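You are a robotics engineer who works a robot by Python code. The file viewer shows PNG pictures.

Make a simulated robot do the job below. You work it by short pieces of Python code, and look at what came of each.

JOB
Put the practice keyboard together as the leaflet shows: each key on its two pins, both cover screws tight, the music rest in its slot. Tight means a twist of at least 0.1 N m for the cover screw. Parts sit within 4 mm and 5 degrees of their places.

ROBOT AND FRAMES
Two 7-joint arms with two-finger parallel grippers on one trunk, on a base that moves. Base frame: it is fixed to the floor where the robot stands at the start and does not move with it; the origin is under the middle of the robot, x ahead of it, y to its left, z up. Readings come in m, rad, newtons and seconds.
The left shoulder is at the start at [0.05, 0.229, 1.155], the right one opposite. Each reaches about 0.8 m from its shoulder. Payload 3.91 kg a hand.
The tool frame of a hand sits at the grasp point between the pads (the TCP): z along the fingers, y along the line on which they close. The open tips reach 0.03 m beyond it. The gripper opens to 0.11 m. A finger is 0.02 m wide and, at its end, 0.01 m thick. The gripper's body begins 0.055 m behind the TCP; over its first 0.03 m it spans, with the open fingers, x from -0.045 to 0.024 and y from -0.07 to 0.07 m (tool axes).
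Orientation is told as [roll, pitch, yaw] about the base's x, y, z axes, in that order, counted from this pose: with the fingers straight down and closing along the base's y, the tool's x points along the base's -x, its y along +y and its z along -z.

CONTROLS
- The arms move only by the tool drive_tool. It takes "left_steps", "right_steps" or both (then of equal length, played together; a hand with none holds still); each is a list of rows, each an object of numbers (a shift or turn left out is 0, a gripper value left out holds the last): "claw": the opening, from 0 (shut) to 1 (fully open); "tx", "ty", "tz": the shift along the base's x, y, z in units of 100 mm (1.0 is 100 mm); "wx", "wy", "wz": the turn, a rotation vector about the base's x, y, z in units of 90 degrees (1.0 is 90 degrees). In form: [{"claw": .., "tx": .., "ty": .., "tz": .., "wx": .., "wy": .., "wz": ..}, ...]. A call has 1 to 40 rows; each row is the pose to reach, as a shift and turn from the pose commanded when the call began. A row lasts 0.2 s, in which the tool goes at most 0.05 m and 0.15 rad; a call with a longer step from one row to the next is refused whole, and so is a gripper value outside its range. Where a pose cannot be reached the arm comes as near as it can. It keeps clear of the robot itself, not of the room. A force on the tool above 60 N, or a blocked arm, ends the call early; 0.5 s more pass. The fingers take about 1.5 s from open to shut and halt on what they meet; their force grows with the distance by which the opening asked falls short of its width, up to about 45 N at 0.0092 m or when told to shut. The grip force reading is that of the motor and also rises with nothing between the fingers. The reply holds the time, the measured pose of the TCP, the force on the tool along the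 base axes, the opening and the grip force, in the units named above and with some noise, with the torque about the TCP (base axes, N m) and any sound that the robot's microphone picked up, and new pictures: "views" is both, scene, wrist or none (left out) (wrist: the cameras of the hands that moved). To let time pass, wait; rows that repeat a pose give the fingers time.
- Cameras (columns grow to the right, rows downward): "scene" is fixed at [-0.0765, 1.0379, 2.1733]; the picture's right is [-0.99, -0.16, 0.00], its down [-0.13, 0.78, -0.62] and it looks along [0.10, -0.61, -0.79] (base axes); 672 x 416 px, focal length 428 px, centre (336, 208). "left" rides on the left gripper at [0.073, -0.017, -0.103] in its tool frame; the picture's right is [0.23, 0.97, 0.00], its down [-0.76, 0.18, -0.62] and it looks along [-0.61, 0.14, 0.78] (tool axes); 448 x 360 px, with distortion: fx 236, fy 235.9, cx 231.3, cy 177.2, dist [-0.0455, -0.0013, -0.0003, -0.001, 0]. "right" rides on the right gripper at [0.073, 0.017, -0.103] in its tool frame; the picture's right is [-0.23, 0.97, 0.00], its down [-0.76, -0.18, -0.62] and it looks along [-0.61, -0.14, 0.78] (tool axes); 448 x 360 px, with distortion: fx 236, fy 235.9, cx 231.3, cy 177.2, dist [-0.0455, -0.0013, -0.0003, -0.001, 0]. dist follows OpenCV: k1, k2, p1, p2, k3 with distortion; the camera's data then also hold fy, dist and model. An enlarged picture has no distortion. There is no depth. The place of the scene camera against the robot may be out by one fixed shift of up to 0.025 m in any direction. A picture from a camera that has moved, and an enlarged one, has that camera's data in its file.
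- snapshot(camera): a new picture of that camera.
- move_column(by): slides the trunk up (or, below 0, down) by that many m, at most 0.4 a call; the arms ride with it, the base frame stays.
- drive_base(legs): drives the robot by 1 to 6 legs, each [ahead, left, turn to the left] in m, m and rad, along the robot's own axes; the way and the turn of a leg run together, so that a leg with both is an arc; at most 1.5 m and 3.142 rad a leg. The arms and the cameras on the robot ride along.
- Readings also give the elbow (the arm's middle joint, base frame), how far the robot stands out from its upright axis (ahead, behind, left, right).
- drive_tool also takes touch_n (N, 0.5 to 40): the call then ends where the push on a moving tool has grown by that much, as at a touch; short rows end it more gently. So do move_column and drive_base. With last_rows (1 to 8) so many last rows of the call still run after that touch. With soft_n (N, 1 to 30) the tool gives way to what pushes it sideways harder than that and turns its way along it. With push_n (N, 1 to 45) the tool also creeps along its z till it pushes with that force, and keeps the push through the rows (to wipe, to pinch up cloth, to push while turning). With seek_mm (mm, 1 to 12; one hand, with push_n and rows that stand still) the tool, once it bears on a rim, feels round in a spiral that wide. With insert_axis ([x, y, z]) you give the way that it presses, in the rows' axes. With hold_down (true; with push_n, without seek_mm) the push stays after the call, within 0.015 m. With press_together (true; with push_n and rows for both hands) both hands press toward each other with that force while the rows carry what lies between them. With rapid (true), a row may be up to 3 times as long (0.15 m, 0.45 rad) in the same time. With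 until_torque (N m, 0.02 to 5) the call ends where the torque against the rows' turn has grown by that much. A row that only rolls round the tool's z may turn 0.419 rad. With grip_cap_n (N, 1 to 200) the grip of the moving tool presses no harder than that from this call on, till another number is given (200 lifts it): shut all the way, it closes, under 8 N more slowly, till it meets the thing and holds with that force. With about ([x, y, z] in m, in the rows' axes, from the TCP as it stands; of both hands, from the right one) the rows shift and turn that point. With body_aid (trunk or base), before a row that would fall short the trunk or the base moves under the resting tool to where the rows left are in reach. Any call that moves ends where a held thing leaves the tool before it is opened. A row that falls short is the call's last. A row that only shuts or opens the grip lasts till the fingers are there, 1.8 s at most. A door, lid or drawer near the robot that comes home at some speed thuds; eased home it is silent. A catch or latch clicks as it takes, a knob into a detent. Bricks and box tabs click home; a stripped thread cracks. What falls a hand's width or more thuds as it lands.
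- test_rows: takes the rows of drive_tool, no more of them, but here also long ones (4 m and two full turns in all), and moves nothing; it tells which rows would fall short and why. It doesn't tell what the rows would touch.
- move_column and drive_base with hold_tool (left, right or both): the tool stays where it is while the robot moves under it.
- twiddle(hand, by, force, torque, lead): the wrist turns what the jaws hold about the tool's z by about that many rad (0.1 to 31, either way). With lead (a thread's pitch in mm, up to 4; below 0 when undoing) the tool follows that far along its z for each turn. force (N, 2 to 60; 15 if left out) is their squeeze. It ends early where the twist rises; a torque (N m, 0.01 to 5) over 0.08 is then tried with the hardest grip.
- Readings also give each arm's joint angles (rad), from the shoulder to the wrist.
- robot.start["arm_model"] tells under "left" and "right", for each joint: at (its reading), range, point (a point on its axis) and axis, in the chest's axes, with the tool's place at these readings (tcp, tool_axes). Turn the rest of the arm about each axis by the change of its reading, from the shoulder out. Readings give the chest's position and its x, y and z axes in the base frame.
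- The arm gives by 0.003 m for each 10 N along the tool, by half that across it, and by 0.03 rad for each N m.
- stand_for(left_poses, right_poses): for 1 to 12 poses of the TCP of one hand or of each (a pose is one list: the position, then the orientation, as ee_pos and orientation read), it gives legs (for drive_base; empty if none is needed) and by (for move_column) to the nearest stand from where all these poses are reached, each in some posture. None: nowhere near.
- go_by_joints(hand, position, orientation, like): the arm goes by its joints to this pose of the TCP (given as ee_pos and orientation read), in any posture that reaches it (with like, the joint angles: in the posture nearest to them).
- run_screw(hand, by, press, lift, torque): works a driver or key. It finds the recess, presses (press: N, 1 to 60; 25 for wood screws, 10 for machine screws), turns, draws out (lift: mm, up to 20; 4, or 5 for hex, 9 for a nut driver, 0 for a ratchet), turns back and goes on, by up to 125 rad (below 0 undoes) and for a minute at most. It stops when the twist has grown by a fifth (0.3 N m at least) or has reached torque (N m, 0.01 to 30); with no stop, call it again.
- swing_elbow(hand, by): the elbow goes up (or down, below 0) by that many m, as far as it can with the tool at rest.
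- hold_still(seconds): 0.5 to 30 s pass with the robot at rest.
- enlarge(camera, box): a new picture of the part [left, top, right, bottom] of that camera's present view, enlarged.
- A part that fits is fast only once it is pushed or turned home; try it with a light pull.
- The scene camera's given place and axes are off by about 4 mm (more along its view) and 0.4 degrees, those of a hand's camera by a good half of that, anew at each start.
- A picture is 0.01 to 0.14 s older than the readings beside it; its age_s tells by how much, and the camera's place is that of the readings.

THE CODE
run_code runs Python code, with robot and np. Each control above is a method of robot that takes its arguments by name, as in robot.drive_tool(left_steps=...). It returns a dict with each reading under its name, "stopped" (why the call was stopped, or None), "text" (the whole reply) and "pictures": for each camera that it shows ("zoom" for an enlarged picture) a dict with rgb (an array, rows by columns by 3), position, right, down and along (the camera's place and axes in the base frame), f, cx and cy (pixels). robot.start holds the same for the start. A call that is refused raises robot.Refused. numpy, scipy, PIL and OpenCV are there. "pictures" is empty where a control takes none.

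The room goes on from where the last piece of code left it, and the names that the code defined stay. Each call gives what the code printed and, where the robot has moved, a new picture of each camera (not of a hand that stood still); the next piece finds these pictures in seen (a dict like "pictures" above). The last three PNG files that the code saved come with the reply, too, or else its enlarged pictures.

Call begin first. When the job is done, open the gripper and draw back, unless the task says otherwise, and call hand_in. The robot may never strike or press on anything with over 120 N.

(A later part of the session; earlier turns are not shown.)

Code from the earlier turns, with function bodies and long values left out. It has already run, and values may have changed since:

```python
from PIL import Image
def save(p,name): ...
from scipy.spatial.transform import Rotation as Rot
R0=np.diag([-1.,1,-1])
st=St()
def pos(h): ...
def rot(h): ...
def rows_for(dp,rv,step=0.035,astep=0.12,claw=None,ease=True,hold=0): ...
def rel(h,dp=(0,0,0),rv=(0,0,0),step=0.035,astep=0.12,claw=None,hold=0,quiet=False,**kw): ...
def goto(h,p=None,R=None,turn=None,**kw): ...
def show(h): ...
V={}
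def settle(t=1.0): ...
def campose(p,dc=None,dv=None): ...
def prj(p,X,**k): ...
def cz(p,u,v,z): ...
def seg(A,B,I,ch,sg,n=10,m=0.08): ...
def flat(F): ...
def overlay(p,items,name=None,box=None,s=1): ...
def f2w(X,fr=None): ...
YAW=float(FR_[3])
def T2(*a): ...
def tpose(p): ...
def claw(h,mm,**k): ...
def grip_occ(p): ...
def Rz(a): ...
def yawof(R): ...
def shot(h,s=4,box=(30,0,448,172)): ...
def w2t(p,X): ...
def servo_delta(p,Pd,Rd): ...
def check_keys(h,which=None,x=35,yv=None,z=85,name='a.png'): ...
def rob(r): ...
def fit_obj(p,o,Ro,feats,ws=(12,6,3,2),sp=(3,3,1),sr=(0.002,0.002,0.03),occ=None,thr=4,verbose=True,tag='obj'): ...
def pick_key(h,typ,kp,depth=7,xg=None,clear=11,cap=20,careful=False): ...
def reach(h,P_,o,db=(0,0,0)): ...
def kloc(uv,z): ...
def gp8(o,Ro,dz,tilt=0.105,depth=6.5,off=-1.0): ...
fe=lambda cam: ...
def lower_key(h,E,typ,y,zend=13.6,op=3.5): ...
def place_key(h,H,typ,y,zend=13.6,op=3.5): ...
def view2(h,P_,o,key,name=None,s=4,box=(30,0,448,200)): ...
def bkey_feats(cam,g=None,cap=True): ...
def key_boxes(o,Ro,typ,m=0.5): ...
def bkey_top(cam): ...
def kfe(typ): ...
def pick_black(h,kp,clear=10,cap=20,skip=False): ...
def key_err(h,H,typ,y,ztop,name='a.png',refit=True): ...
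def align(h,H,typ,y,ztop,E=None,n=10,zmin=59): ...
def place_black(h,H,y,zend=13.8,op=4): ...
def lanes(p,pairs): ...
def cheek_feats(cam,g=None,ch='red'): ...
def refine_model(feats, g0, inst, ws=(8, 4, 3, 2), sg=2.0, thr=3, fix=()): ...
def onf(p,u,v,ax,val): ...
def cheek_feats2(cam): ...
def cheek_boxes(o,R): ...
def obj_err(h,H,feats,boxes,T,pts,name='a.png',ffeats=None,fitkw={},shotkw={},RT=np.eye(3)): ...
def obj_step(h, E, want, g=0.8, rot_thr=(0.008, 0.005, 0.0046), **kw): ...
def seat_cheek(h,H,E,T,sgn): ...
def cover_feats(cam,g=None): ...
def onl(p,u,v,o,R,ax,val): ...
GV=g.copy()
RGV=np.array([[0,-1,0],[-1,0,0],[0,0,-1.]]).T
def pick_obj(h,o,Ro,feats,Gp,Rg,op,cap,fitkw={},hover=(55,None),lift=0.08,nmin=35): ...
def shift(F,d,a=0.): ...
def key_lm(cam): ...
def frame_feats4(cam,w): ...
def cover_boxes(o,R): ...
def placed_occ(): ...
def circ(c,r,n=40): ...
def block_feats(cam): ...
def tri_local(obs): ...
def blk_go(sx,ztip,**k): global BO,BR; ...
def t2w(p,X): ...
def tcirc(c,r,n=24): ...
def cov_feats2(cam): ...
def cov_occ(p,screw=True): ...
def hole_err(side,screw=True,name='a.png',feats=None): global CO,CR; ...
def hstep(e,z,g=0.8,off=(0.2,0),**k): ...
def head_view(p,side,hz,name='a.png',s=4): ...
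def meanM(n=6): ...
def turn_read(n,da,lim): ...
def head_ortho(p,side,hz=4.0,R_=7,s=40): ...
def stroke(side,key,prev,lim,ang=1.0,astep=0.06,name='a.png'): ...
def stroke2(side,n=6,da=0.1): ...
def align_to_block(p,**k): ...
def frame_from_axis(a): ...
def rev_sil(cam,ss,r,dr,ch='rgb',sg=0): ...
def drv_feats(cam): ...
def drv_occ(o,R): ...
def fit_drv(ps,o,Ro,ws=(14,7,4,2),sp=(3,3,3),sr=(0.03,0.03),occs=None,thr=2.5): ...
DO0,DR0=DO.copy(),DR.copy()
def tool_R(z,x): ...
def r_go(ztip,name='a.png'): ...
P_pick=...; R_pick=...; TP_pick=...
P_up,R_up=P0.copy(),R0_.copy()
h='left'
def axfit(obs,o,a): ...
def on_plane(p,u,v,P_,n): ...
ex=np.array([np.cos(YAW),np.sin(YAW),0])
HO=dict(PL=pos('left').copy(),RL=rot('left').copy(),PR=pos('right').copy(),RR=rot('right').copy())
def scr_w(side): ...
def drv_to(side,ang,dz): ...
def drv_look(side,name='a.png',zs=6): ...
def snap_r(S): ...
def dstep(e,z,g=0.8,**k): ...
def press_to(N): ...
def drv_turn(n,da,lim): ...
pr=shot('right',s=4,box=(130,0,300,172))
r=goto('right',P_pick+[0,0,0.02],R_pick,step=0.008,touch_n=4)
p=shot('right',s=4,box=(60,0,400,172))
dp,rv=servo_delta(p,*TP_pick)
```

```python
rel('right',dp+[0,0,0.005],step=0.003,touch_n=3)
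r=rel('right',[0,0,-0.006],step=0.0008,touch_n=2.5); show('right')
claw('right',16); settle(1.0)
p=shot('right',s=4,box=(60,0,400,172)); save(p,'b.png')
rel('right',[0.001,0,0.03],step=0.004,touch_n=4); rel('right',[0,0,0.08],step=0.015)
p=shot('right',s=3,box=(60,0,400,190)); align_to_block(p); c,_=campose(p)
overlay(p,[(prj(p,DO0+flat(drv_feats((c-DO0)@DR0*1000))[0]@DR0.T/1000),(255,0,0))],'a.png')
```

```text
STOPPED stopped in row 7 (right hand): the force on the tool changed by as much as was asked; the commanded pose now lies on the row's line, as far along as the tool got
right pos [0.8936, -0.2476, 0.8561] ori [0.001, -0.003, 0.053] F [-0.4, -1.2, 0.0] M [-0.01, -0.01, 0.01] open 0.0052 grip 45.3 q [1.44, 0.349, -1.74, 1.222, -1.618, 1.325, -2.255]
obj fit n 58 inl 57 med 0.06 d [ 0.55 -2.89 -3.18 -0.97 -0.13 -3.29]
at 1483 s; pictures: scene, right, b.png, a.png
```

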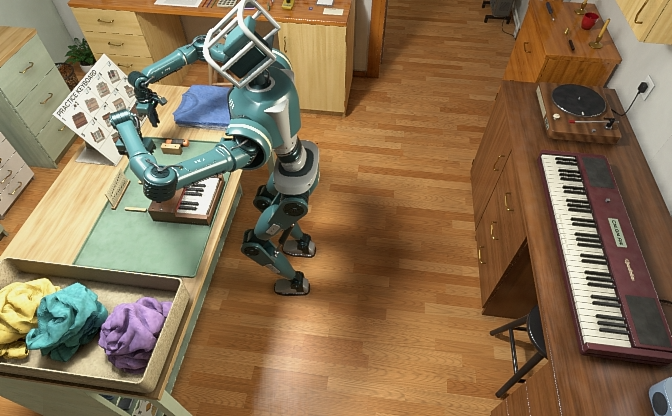

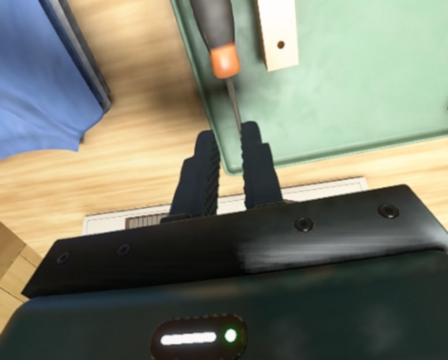

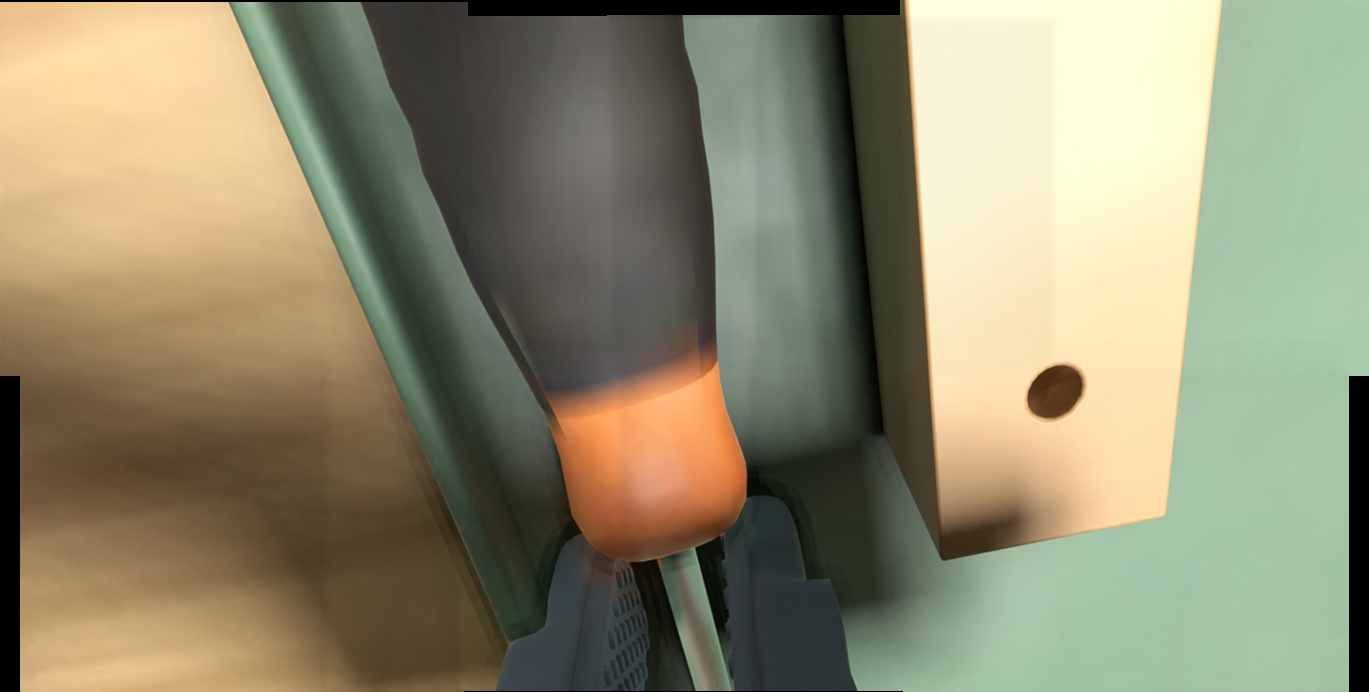

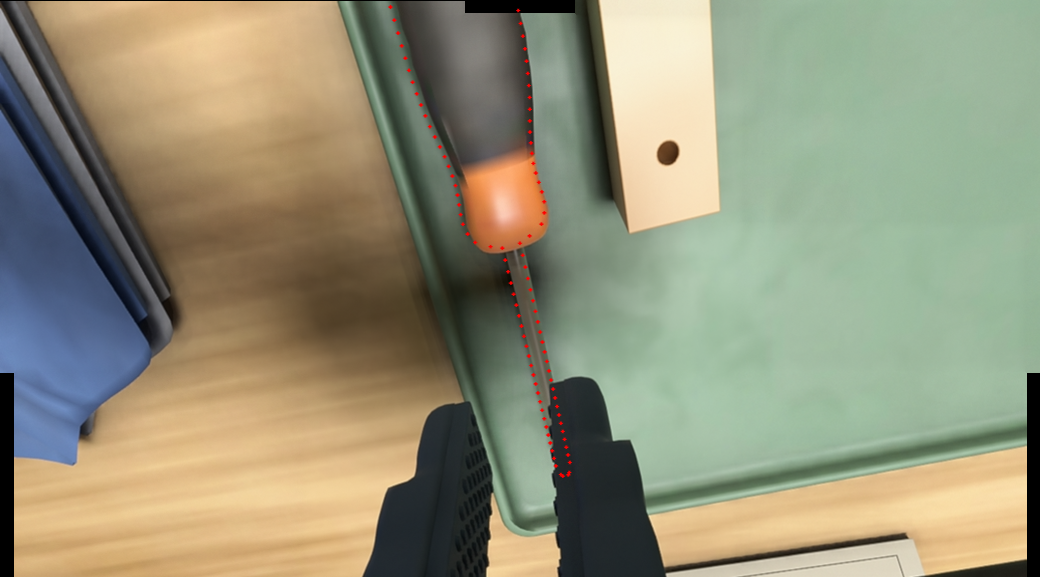

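```python
goto('right',[0.85,-0.27,1.08],Rz(YAW)@R0,step=0.025); claw('right',110); goto('right',[0.72,-0.48,1.10],Rz(YAW)@R0,step=0.03); show('right')
MR=np.array([0.9463+0.002,0.066,0.9155])
for dz in (0.0,0.06,0.12):
    for db in ((0,0,0),(0,0.07,0),(0,0.12,0)):
        print(dz,db,reach('left',MR+[0,0,dz],[0,0,YAW+np.pi/2],db))
print(reach('left',f2w([80,0,55+90]),[0,0,YAW+np.pi/2]))
```

```text
right pos [0.72, -0.4781, 1.1006] ori [0.004, -0.004, 0.053] F [-0.3, 0.0, 0.4] M [-0.02, 0.01, -0.02] open 0.1096 grip 0.0 q [1.899, 1.283, -1.487, 2.056, -1.292, 1.871, -2.325]
0.0 (0, 0, 0) (array([ 1.53,  0.4 , -1.69,  0.89, -1.52,  1.44, -1.07]), np.float64(0.0), np.float64(0.0))
0.0 (0, 0.07, 0) (array([ 1.53,  0.26, -1.7 ,  0.86, -1.51,  1.44, -0.96]), np.float64(0.0), np.float64(0.0))
0.0 (0, 0.12, 0) (array([ 1.52,  0.14, -1.69,  0.79, -1.52,  1.45, -0.91]), np.float64(0.0), np.float64(0.0))
0.06 (0, 0, 0) (array([ 1.65,  0.41, -1.74,  0.92, -1.43,  1.51, -1.06]), np.float64(0.0), np.float64(0.0))
0.06 (0, 0.07, 0) (array([ 1.65,  0.27, -1.74,  0.88, -1.42,  1.51, -0.96]), np.float64(0.0), np.float64(0.0))
0.06 (0, 0.12, 0) (array([ 1.64,  0.15, -1.73,  0.81, -1.42,  1.51, -0.91]), np.float64(0.0), np.float64(0.0))
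0.12 (0, 0, 0) (array([ 1.78,  0.39, -1.78,  0.88, -1.34,  1.59, -1.09]), np.float64(0.0), np.float64(0.0))
0.12 (0, 0.07, 0) (array([ 1.77,  0.25, -1.78,  0.85, -1.32,  1.58, -0.98]), np.float64(0.0), np.float64(0.0))
0.12 (0, 0.12, 0) (array([ 1.76,  0.13, -1.76,  0.78, -1.32,  1.59, -0.93]), np.float64(0.0), np.float64(0.0))
(array([ 1.77,  0.91, -1.76,  2.02, -1.47,  1.49, -0.47]), np.float64(0.0), np.float64(0.0))
at 1489 s; pictures: scene, right
```

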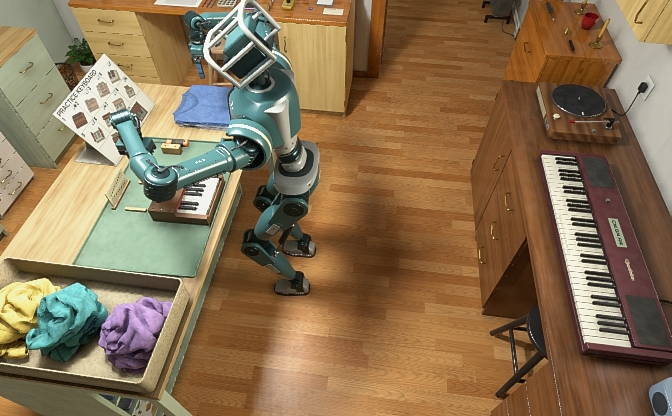

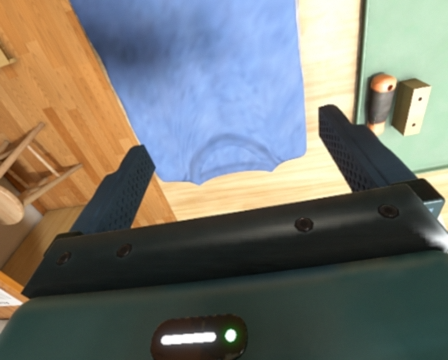

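```python
h='left'; claw(h,100)
p=view2(h,[0.87,0.06,0.99],Rz(YAW)@RGV,'m1','a.png',s=4,box=(30,0,448,200))
p=view2(h,[0.945,0.03,0.99],Rz(YAW)@RGV,'m2','b.png',s=4,box=(30,0,448,200))
p=view2(h,[0.91,0.00,0.98],Rz(YAW)@RGV,'m3','c.png',s=4,box=(30,0,448,200)); show(h)
```

```text
left pos [0.909, 0.0014, 0.979] ori [-0.003, 0.001, 1.623] F [-0.4, 0.0, 0.0] M [-0.01, -0.01, 0.02] open 0.0995 grip 0.1 q [1.756, 0.398, -1.871, 1.182, -1.325, 1.426, -0.827]
at 1495 s; pictures: scene, left, a.png, b.png, c.png
```

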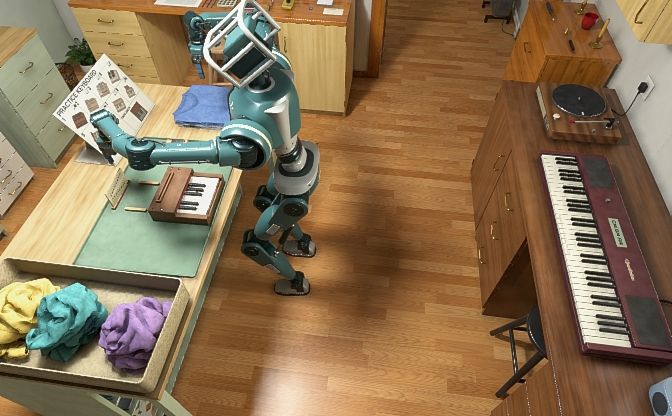

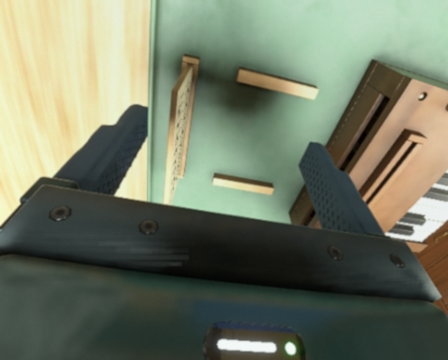

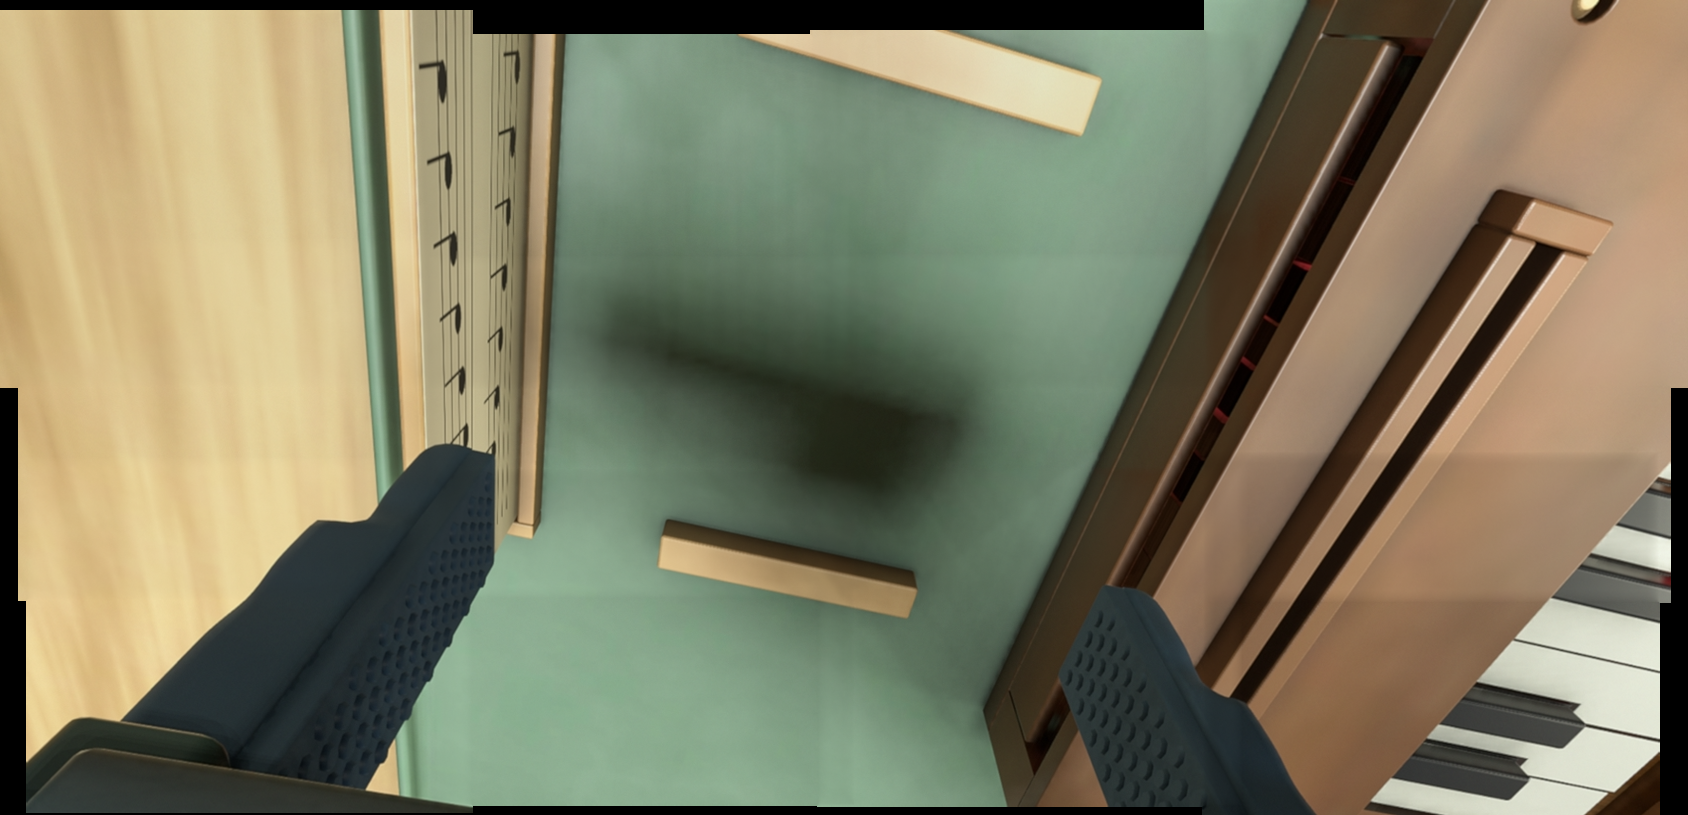

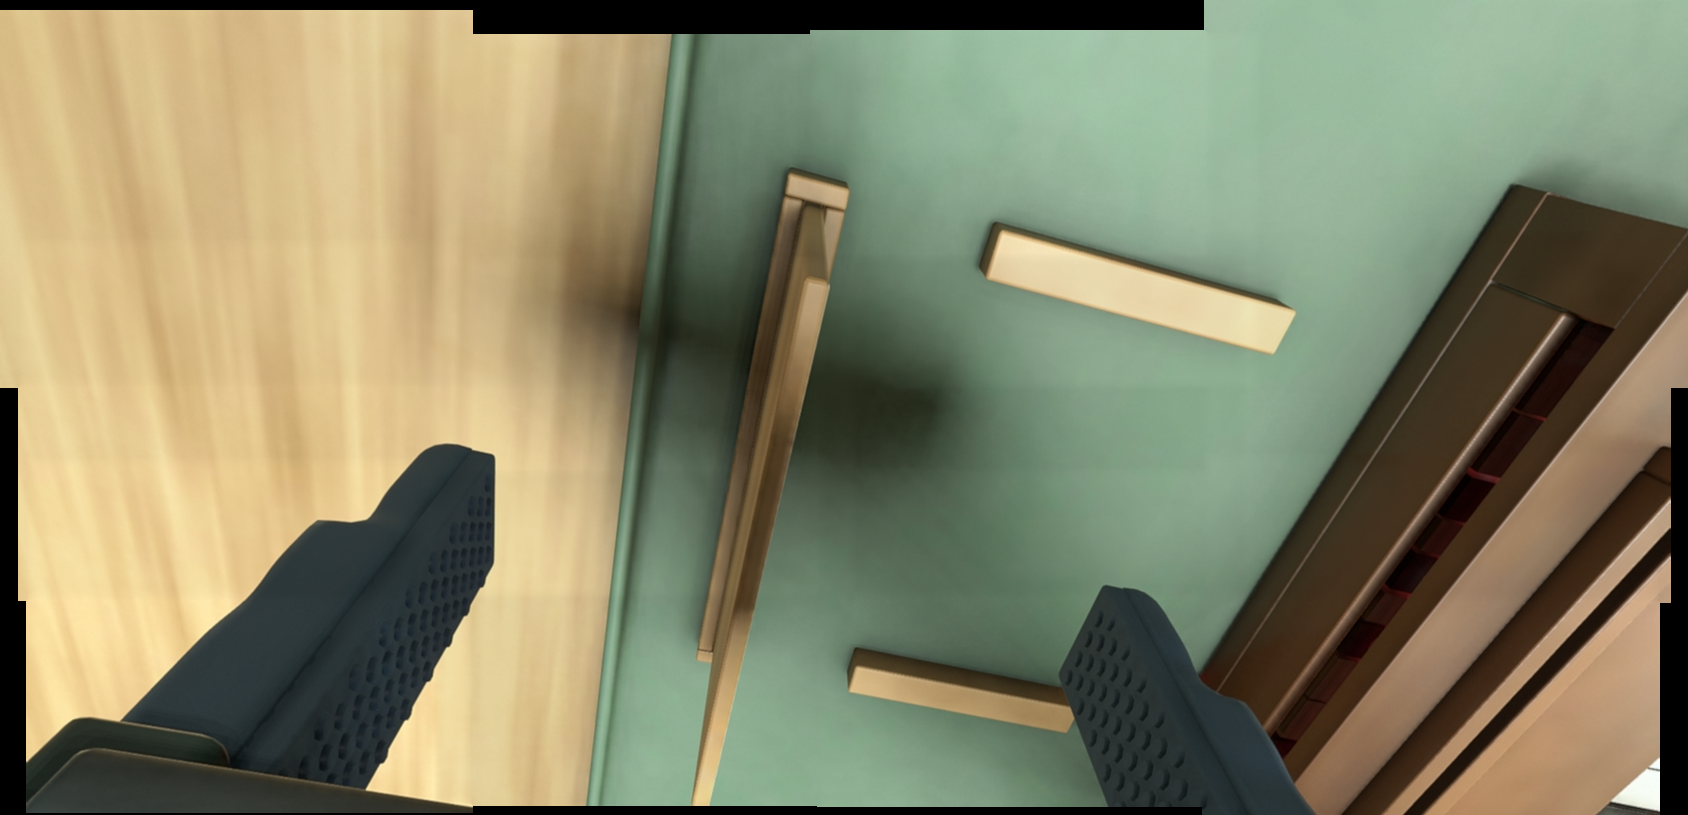

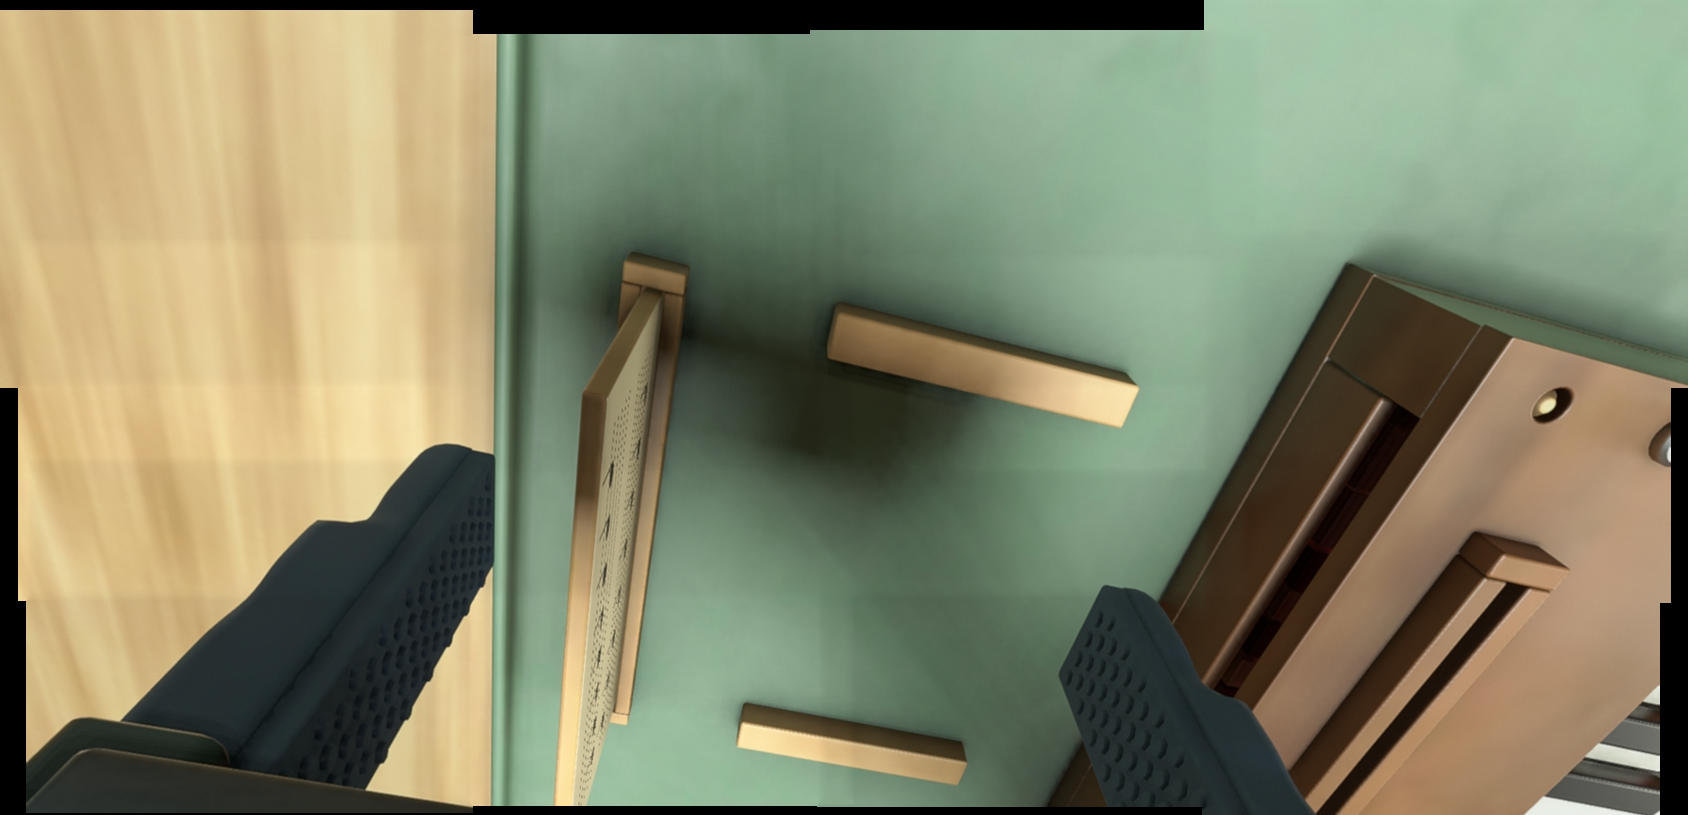

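```python
Cb,e=T2('m2',(805,277),'m3',(583,392)); print(Cb,e)
Cf,e=T2('m2',(829,282),'m3',(606,398)); print(Cf,e)
print(T2('m2',(788,173),'m3',(625,260)),T2('m2',(848,188),'m3',(687,275)))
print(T2('m2',(802,205),'m3',(645,288)),T2('m2',(826,209),'m3',(663,292)))
print(T2('m2',(1001,229),'m3',(836,308)),T2('m2',(1295,311),'m3',(1138,387)))
MT,MW,MH=2.5,70.0,90.0
def rest_feats(cam):
    F=[]
    for s in (1,-1):
        F+=[seg([s*MT,-MW,0],[s*MT,MW,0],[-s,0,0],'rgb',0,36,.02),seg([-MT,s*MW,0],[MT,s*MW,0],[0,-s,0],'rgb',0,4,.25)]
    for sx in (1,-1):
        for sy in (1,-1):
            if cam[0]*sx>MT+3 or cam[1]*sy>MW+3: F+=[seg([sx*MT,sy*MW,0],[sx*MT,sy*MW,-76],[-sx,0,0],'rgb',0,16,.04)]
    return F
MR_R=Rz(YAW); MO=(Cb+Cf)/2+MR_R[:,1]*0.07; print(MO)
for k,n in (('m1','a.png'),('m2','b.png'),('m3','c.png')):
    p=V[k]; o,Ro=fit_obj(p,MO,MR_R,rest_feats,ws=(12,6,3,2),sp=(2,2,1),sr=(0.002,0.02,0.01),thr=3); print(o); overlay(p,[(p['pts_obj'],(255,0,0))],n,box=(300,0,1100,815))
```

```text
[ 0.9533 -0.0022  0.9104] [0. 0.]
[ 0.9488 -0.0029  0.9117] [0.1 0.1]
(array([ 0.9595, -0.0073,  0.8272]), array([0.2, 0.2])) (array([ 0.9434, -0.0082,  0.8259]), array([0.1, 0.1]))
(array([ 0.9538, -0.0007,  0.8221]), array([0.2, 0.2])) (array([ 0.9481, -0.003 ,  0.8304]), array([0.4, 0.4]))
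(array([ 0.9028, -0.012 ,  0.8311]), array([0.6, 0.6])) (array([ 0.8146, -0.0161,  0.8289]), array([0.1, 0.1]))
[0.947  0.0673 0.911 ]
obj fit n 38 inl 37 med 0.18 d [ 0.15  0.98  2.28 -0.01 -7.82 -2.18]
[0.9471 0.0683 0.9133]
obj fit n 100 inl 64 med 0.58 d [-0.07  0.24 -0.62  0.16 -6.2   0.69]
[0.9469 0.0675 0.9104]
obj fit n 82 inl 66 med 0.27 d [ 0.2   1.14 -2.19  0.23 -1.91  4.44]
[0.9472 0.0685 0.9088]
at 1495 s; pictures: a.png, b.png, c.png
```

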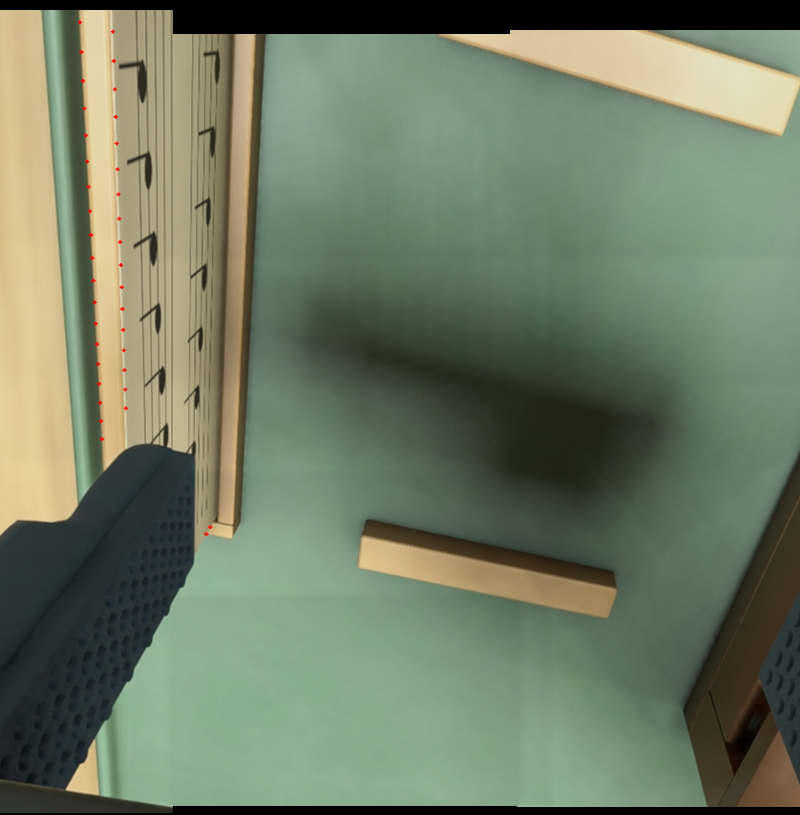

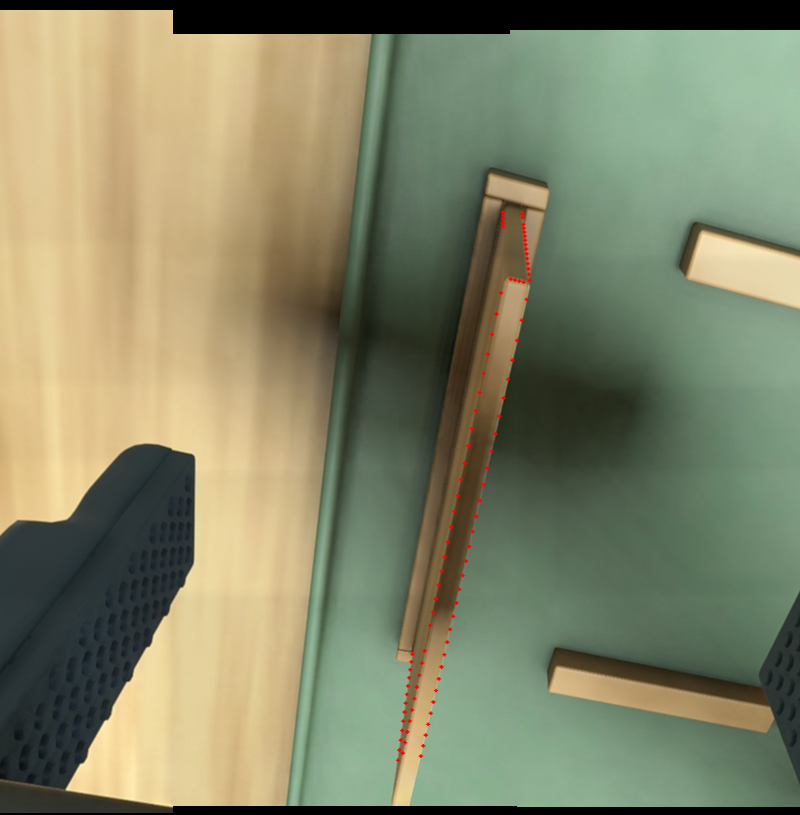

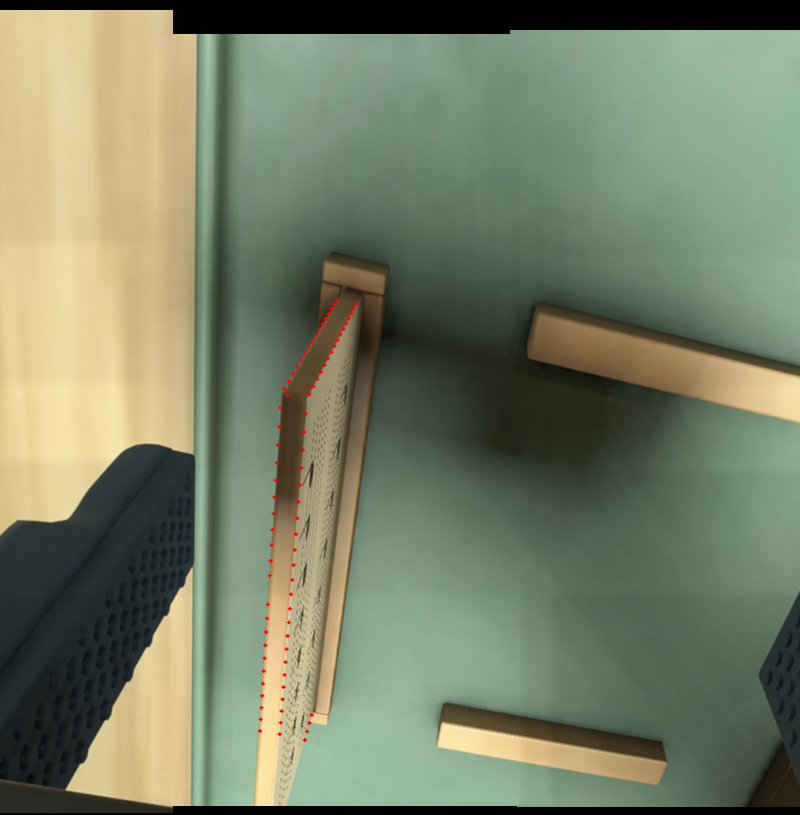

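```python
def slot_feats(cam):
    x0,x1,hw,r,xd,s0,s1,sw,sh_,i0,i1,iw=GV; c=(i0+i1)/2; s0,s1,i0,i1=s0-c,s1-c,i0-c,i1-c
    F=[]
    for s in (1,-1): F+=[seg([s0,s*sw,0],[s1,s*sw,0],[0,-s,0],'lum',1,10,.12)]
    F+=[seg([s0,-sw,0],[s0,sw,0],[1,0,0],'rgb',0,30,.02),seg([s1,-sw,0],[s1,sw,0],[-1,0,0],'rgb',0,30,.02)]
    return F
claw(h,22,grip_cap_n=30)
MO=np.array([0.947,0.0675,0.914])
Pm=MO+MR_R@np.array([0,-0.02,0.029+0.012])
goto(h,[Pm[0],Pm[1],0.98],Rz(YAW)@RGV,step=0.02); goto(h,Pm,Rz(YAW)@RGV,step=0.008); show(h)
p=shot(h,s=5,box=(140,0,330,200)); V['m4']=p
HLO=np.array([MO[0],MO[1],0.8267+0.0114])
o,Ro=fit_obj(p,HLO,MR_R,slot_feats,ws=(14,7,4,2),sp=(2,2,1),sr=(0.003,0.003,0.01),thr=3,occ=grip_occ(p)+[(MO,MR_R,(-3.2,-70,-78),(3.2,70,0))],tag='hl'); print(o,yawof(Ro))
o2,Ro2=fit_obj(p,MO,MR_R,rest_feats,ws=(12,6,3,2),sp=(2,2,1),sr=(0.002,0.02,0.01),thr=3); print(o2,yawof(Ro2))
overlay(p,[(p['pts_hl'],(0,255,255)),(p['pts_obj'],(255,0,0))],'a.png')
```

```text
left pos [0.948, 0.0465, 0.9559] ori [-0.002, 0.001, 1.624] F [-0.7, -0.9, -0.2] M [0.01, 0.01, 0.02] open 0.0223 grip 0.1 q [1.669, 0.36, -1.88, 0.915, -1.326, 1.412, -1.047]
hl fit n 27 inl 24 med 0.36 d [-2.62 -1.36  0.   -0.02 -0.03 -8.96]
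[0.9445 0.066  0.8381] 0.048509954131205624
obj fit n 65 inl 46 med 0.33 d [ 2.09 -2.59 -2.03  0.08 50.12 -4.16]
[0.9492 0.065  0.912 ] 0.05330941752779445
at 1502 s; pictures: scene, left, a.png
```

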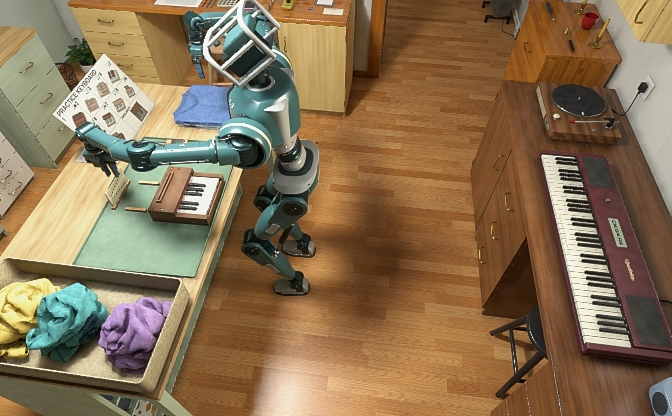

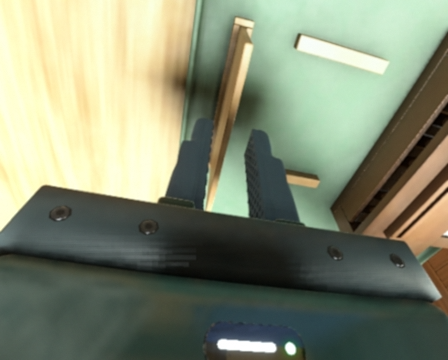

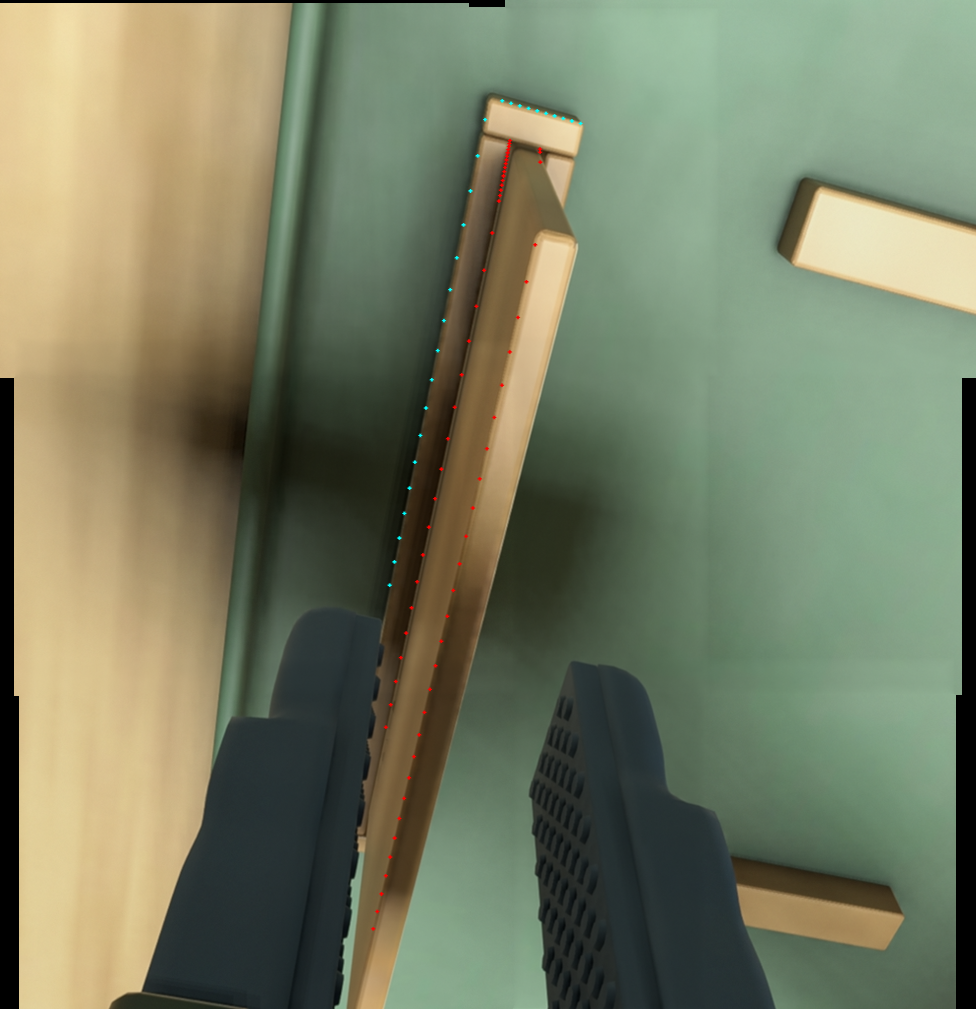

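```python
p=V['m4']; tp,tR=tpose(p); print(tp)
for z in (0.912,0.9155):
    print(z,[w2t(p,cz(p,u,v,z)).round(1) for u,v in ((537,230),(577,238),(383,1005),(358,1000))])
print([w2t(p,cz(p,u,v,0.8381)).round(1) for u,v in ((513,150),(541,155),(487,97),(582,121),(483,133),(576,157))])
```

```text
[0.9446 0.048  0.9565]
0.912 [array([51.8, -3.3, 44.5]), array([52.1,  1.3, 44.5]), array([-70.5,   2. ,  44.4]), array([-70.3,  -2.5,  44.4])]
0.9155 [array([52.3, -3.6, 41. ]), array([52.6,  0.9, 41. ]), array([-67.1,   1.6,  40.9]), array([-66.9,  -2.8,  40.9])]
[array([ 51.9,  -3.7, 118.4]), array([ 52.3,   0.9, 118.4]), array([ 57.8,  -9.5, 118.4]), array([ 58.2,   6.1, 118.4]), array([ 53. ,  -9. , 118.4]), array([ 53.3,   6.6, 118.4])]
at 1502 s; pictures: none, as the robot has not moved
```

```python
rel(h,[0.0009,0,-0.008],[0,0,0.006],step=0.003)
r=rel(h,[0,0,-0.029],step=0.004,touch_n=3); show(h)
p=shot(h,s=5,box=(140,0,330,200)); V['m5']=p; save(p,'b.png')
claw(h,0,grip_cap_n=30); r=settle(0.8); show(h); print(r['left_mean force'])
p=shot(h,s=5,box=(140,0,330,200)); V['m6']=p; save(p,'a.png')
```

```text
left pos [0.9499, 0.0462, 0.9183] ori [0.001, 0.002, 1.631] F [-0.4, 0.3, 0.4] M [0.02, 0.01, 0.04] open 0.0223 grip 0.1 q [1.6, 0.34, -1.887, 0.878, -1.346, 1.356, -1.052]
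left pos [0.9497, 0.0465, 0.9183] ori [0.001, 0.002, 1.631] F [0.6, 0.6, 0.3] M [-0.02, 0.01, -0.02] open 0.0043 grip 27.5 q [1.6, 0.342, -1.887, 0.878, -1.346, 1.356, -1.052]
[-0.13, -0.03, 0.21]
at 1508 s; pictures: scene, left, b.png, a.png
```

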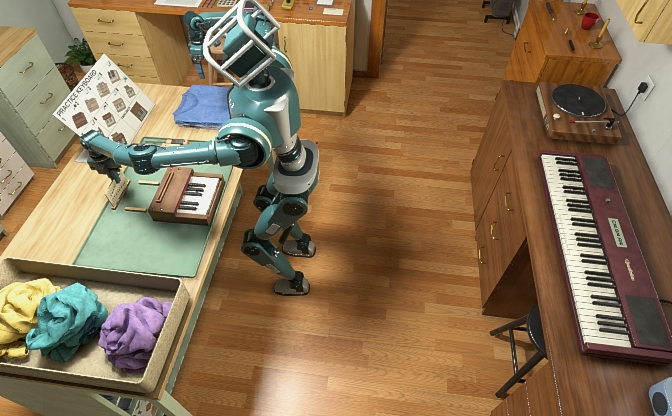

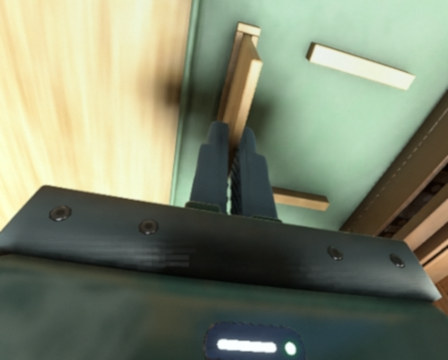

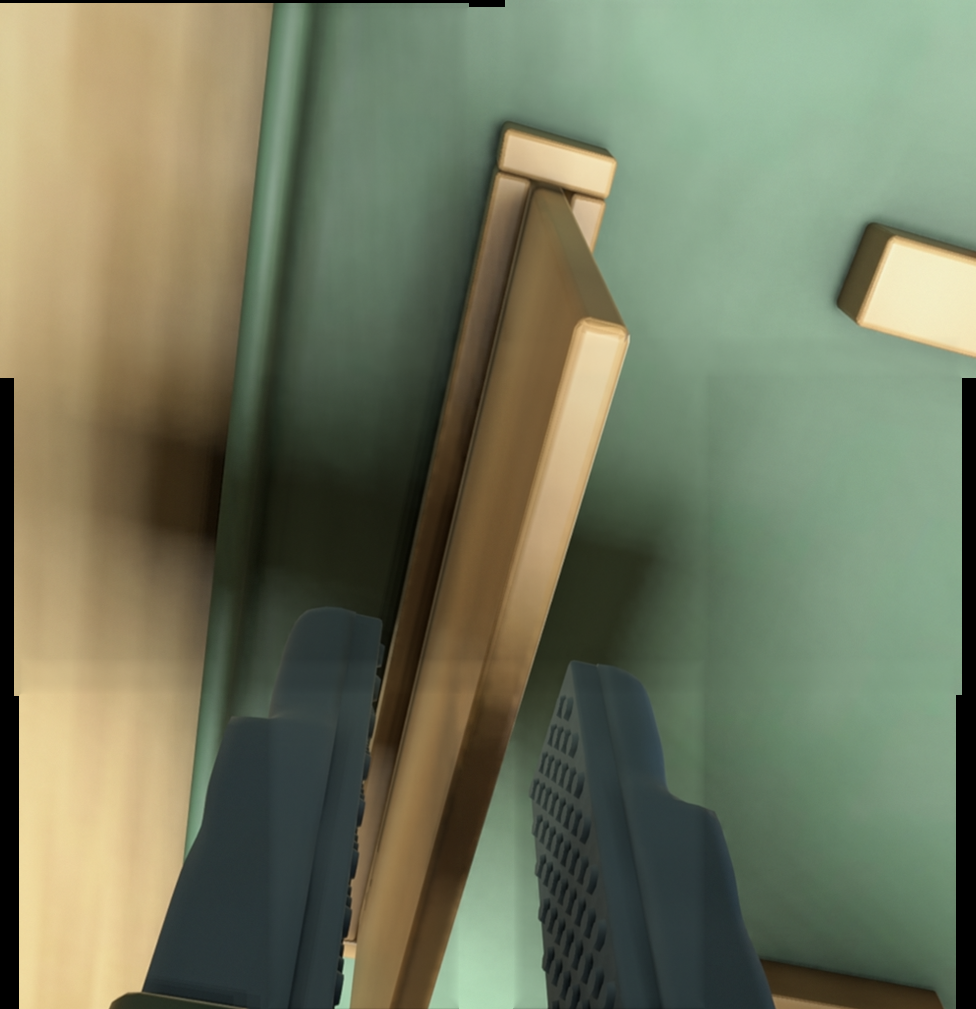

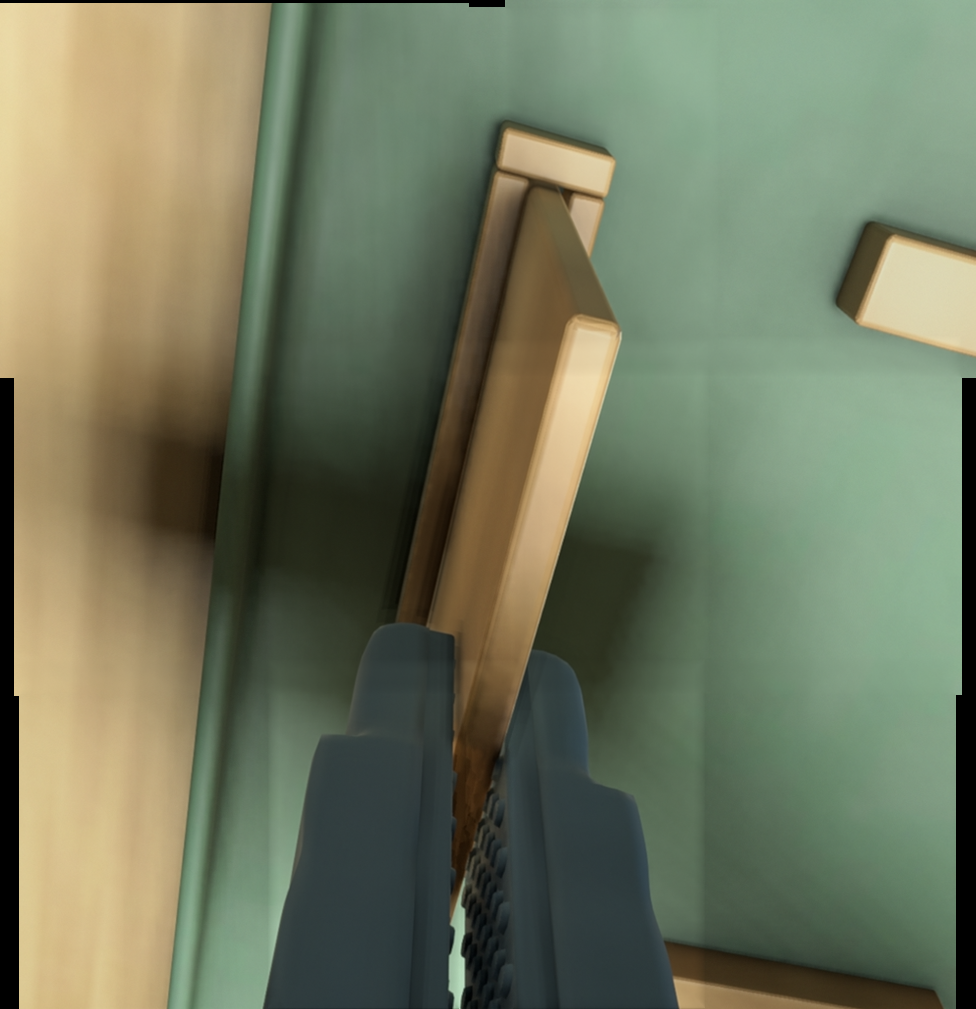

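```python
P_m=pos(h).copy()
r=rel(h,[0,0,0.025],step=0.002,touch_n=4); show(h)
p=shot(h,s=5,box=(140,0,330,200)); V['m7']=p; save(p,'a.png')
print(st.r['left_mean force'])
```

```text
left pos [0.9488, 0.0472, 0.9443] ori [0.001, 0.004, 1.631] F [0.6, 0.5, -0.5] M [0.0, -0.04, 0.02] open 0.0043 grip 27.6 q [1.642, 0.353, -1.874, 0.897, -1.337, 1.398, -1.045]
[-0.03, 0.13, -0.25]
at 1512 s; pictures: scene, left, a.png
```

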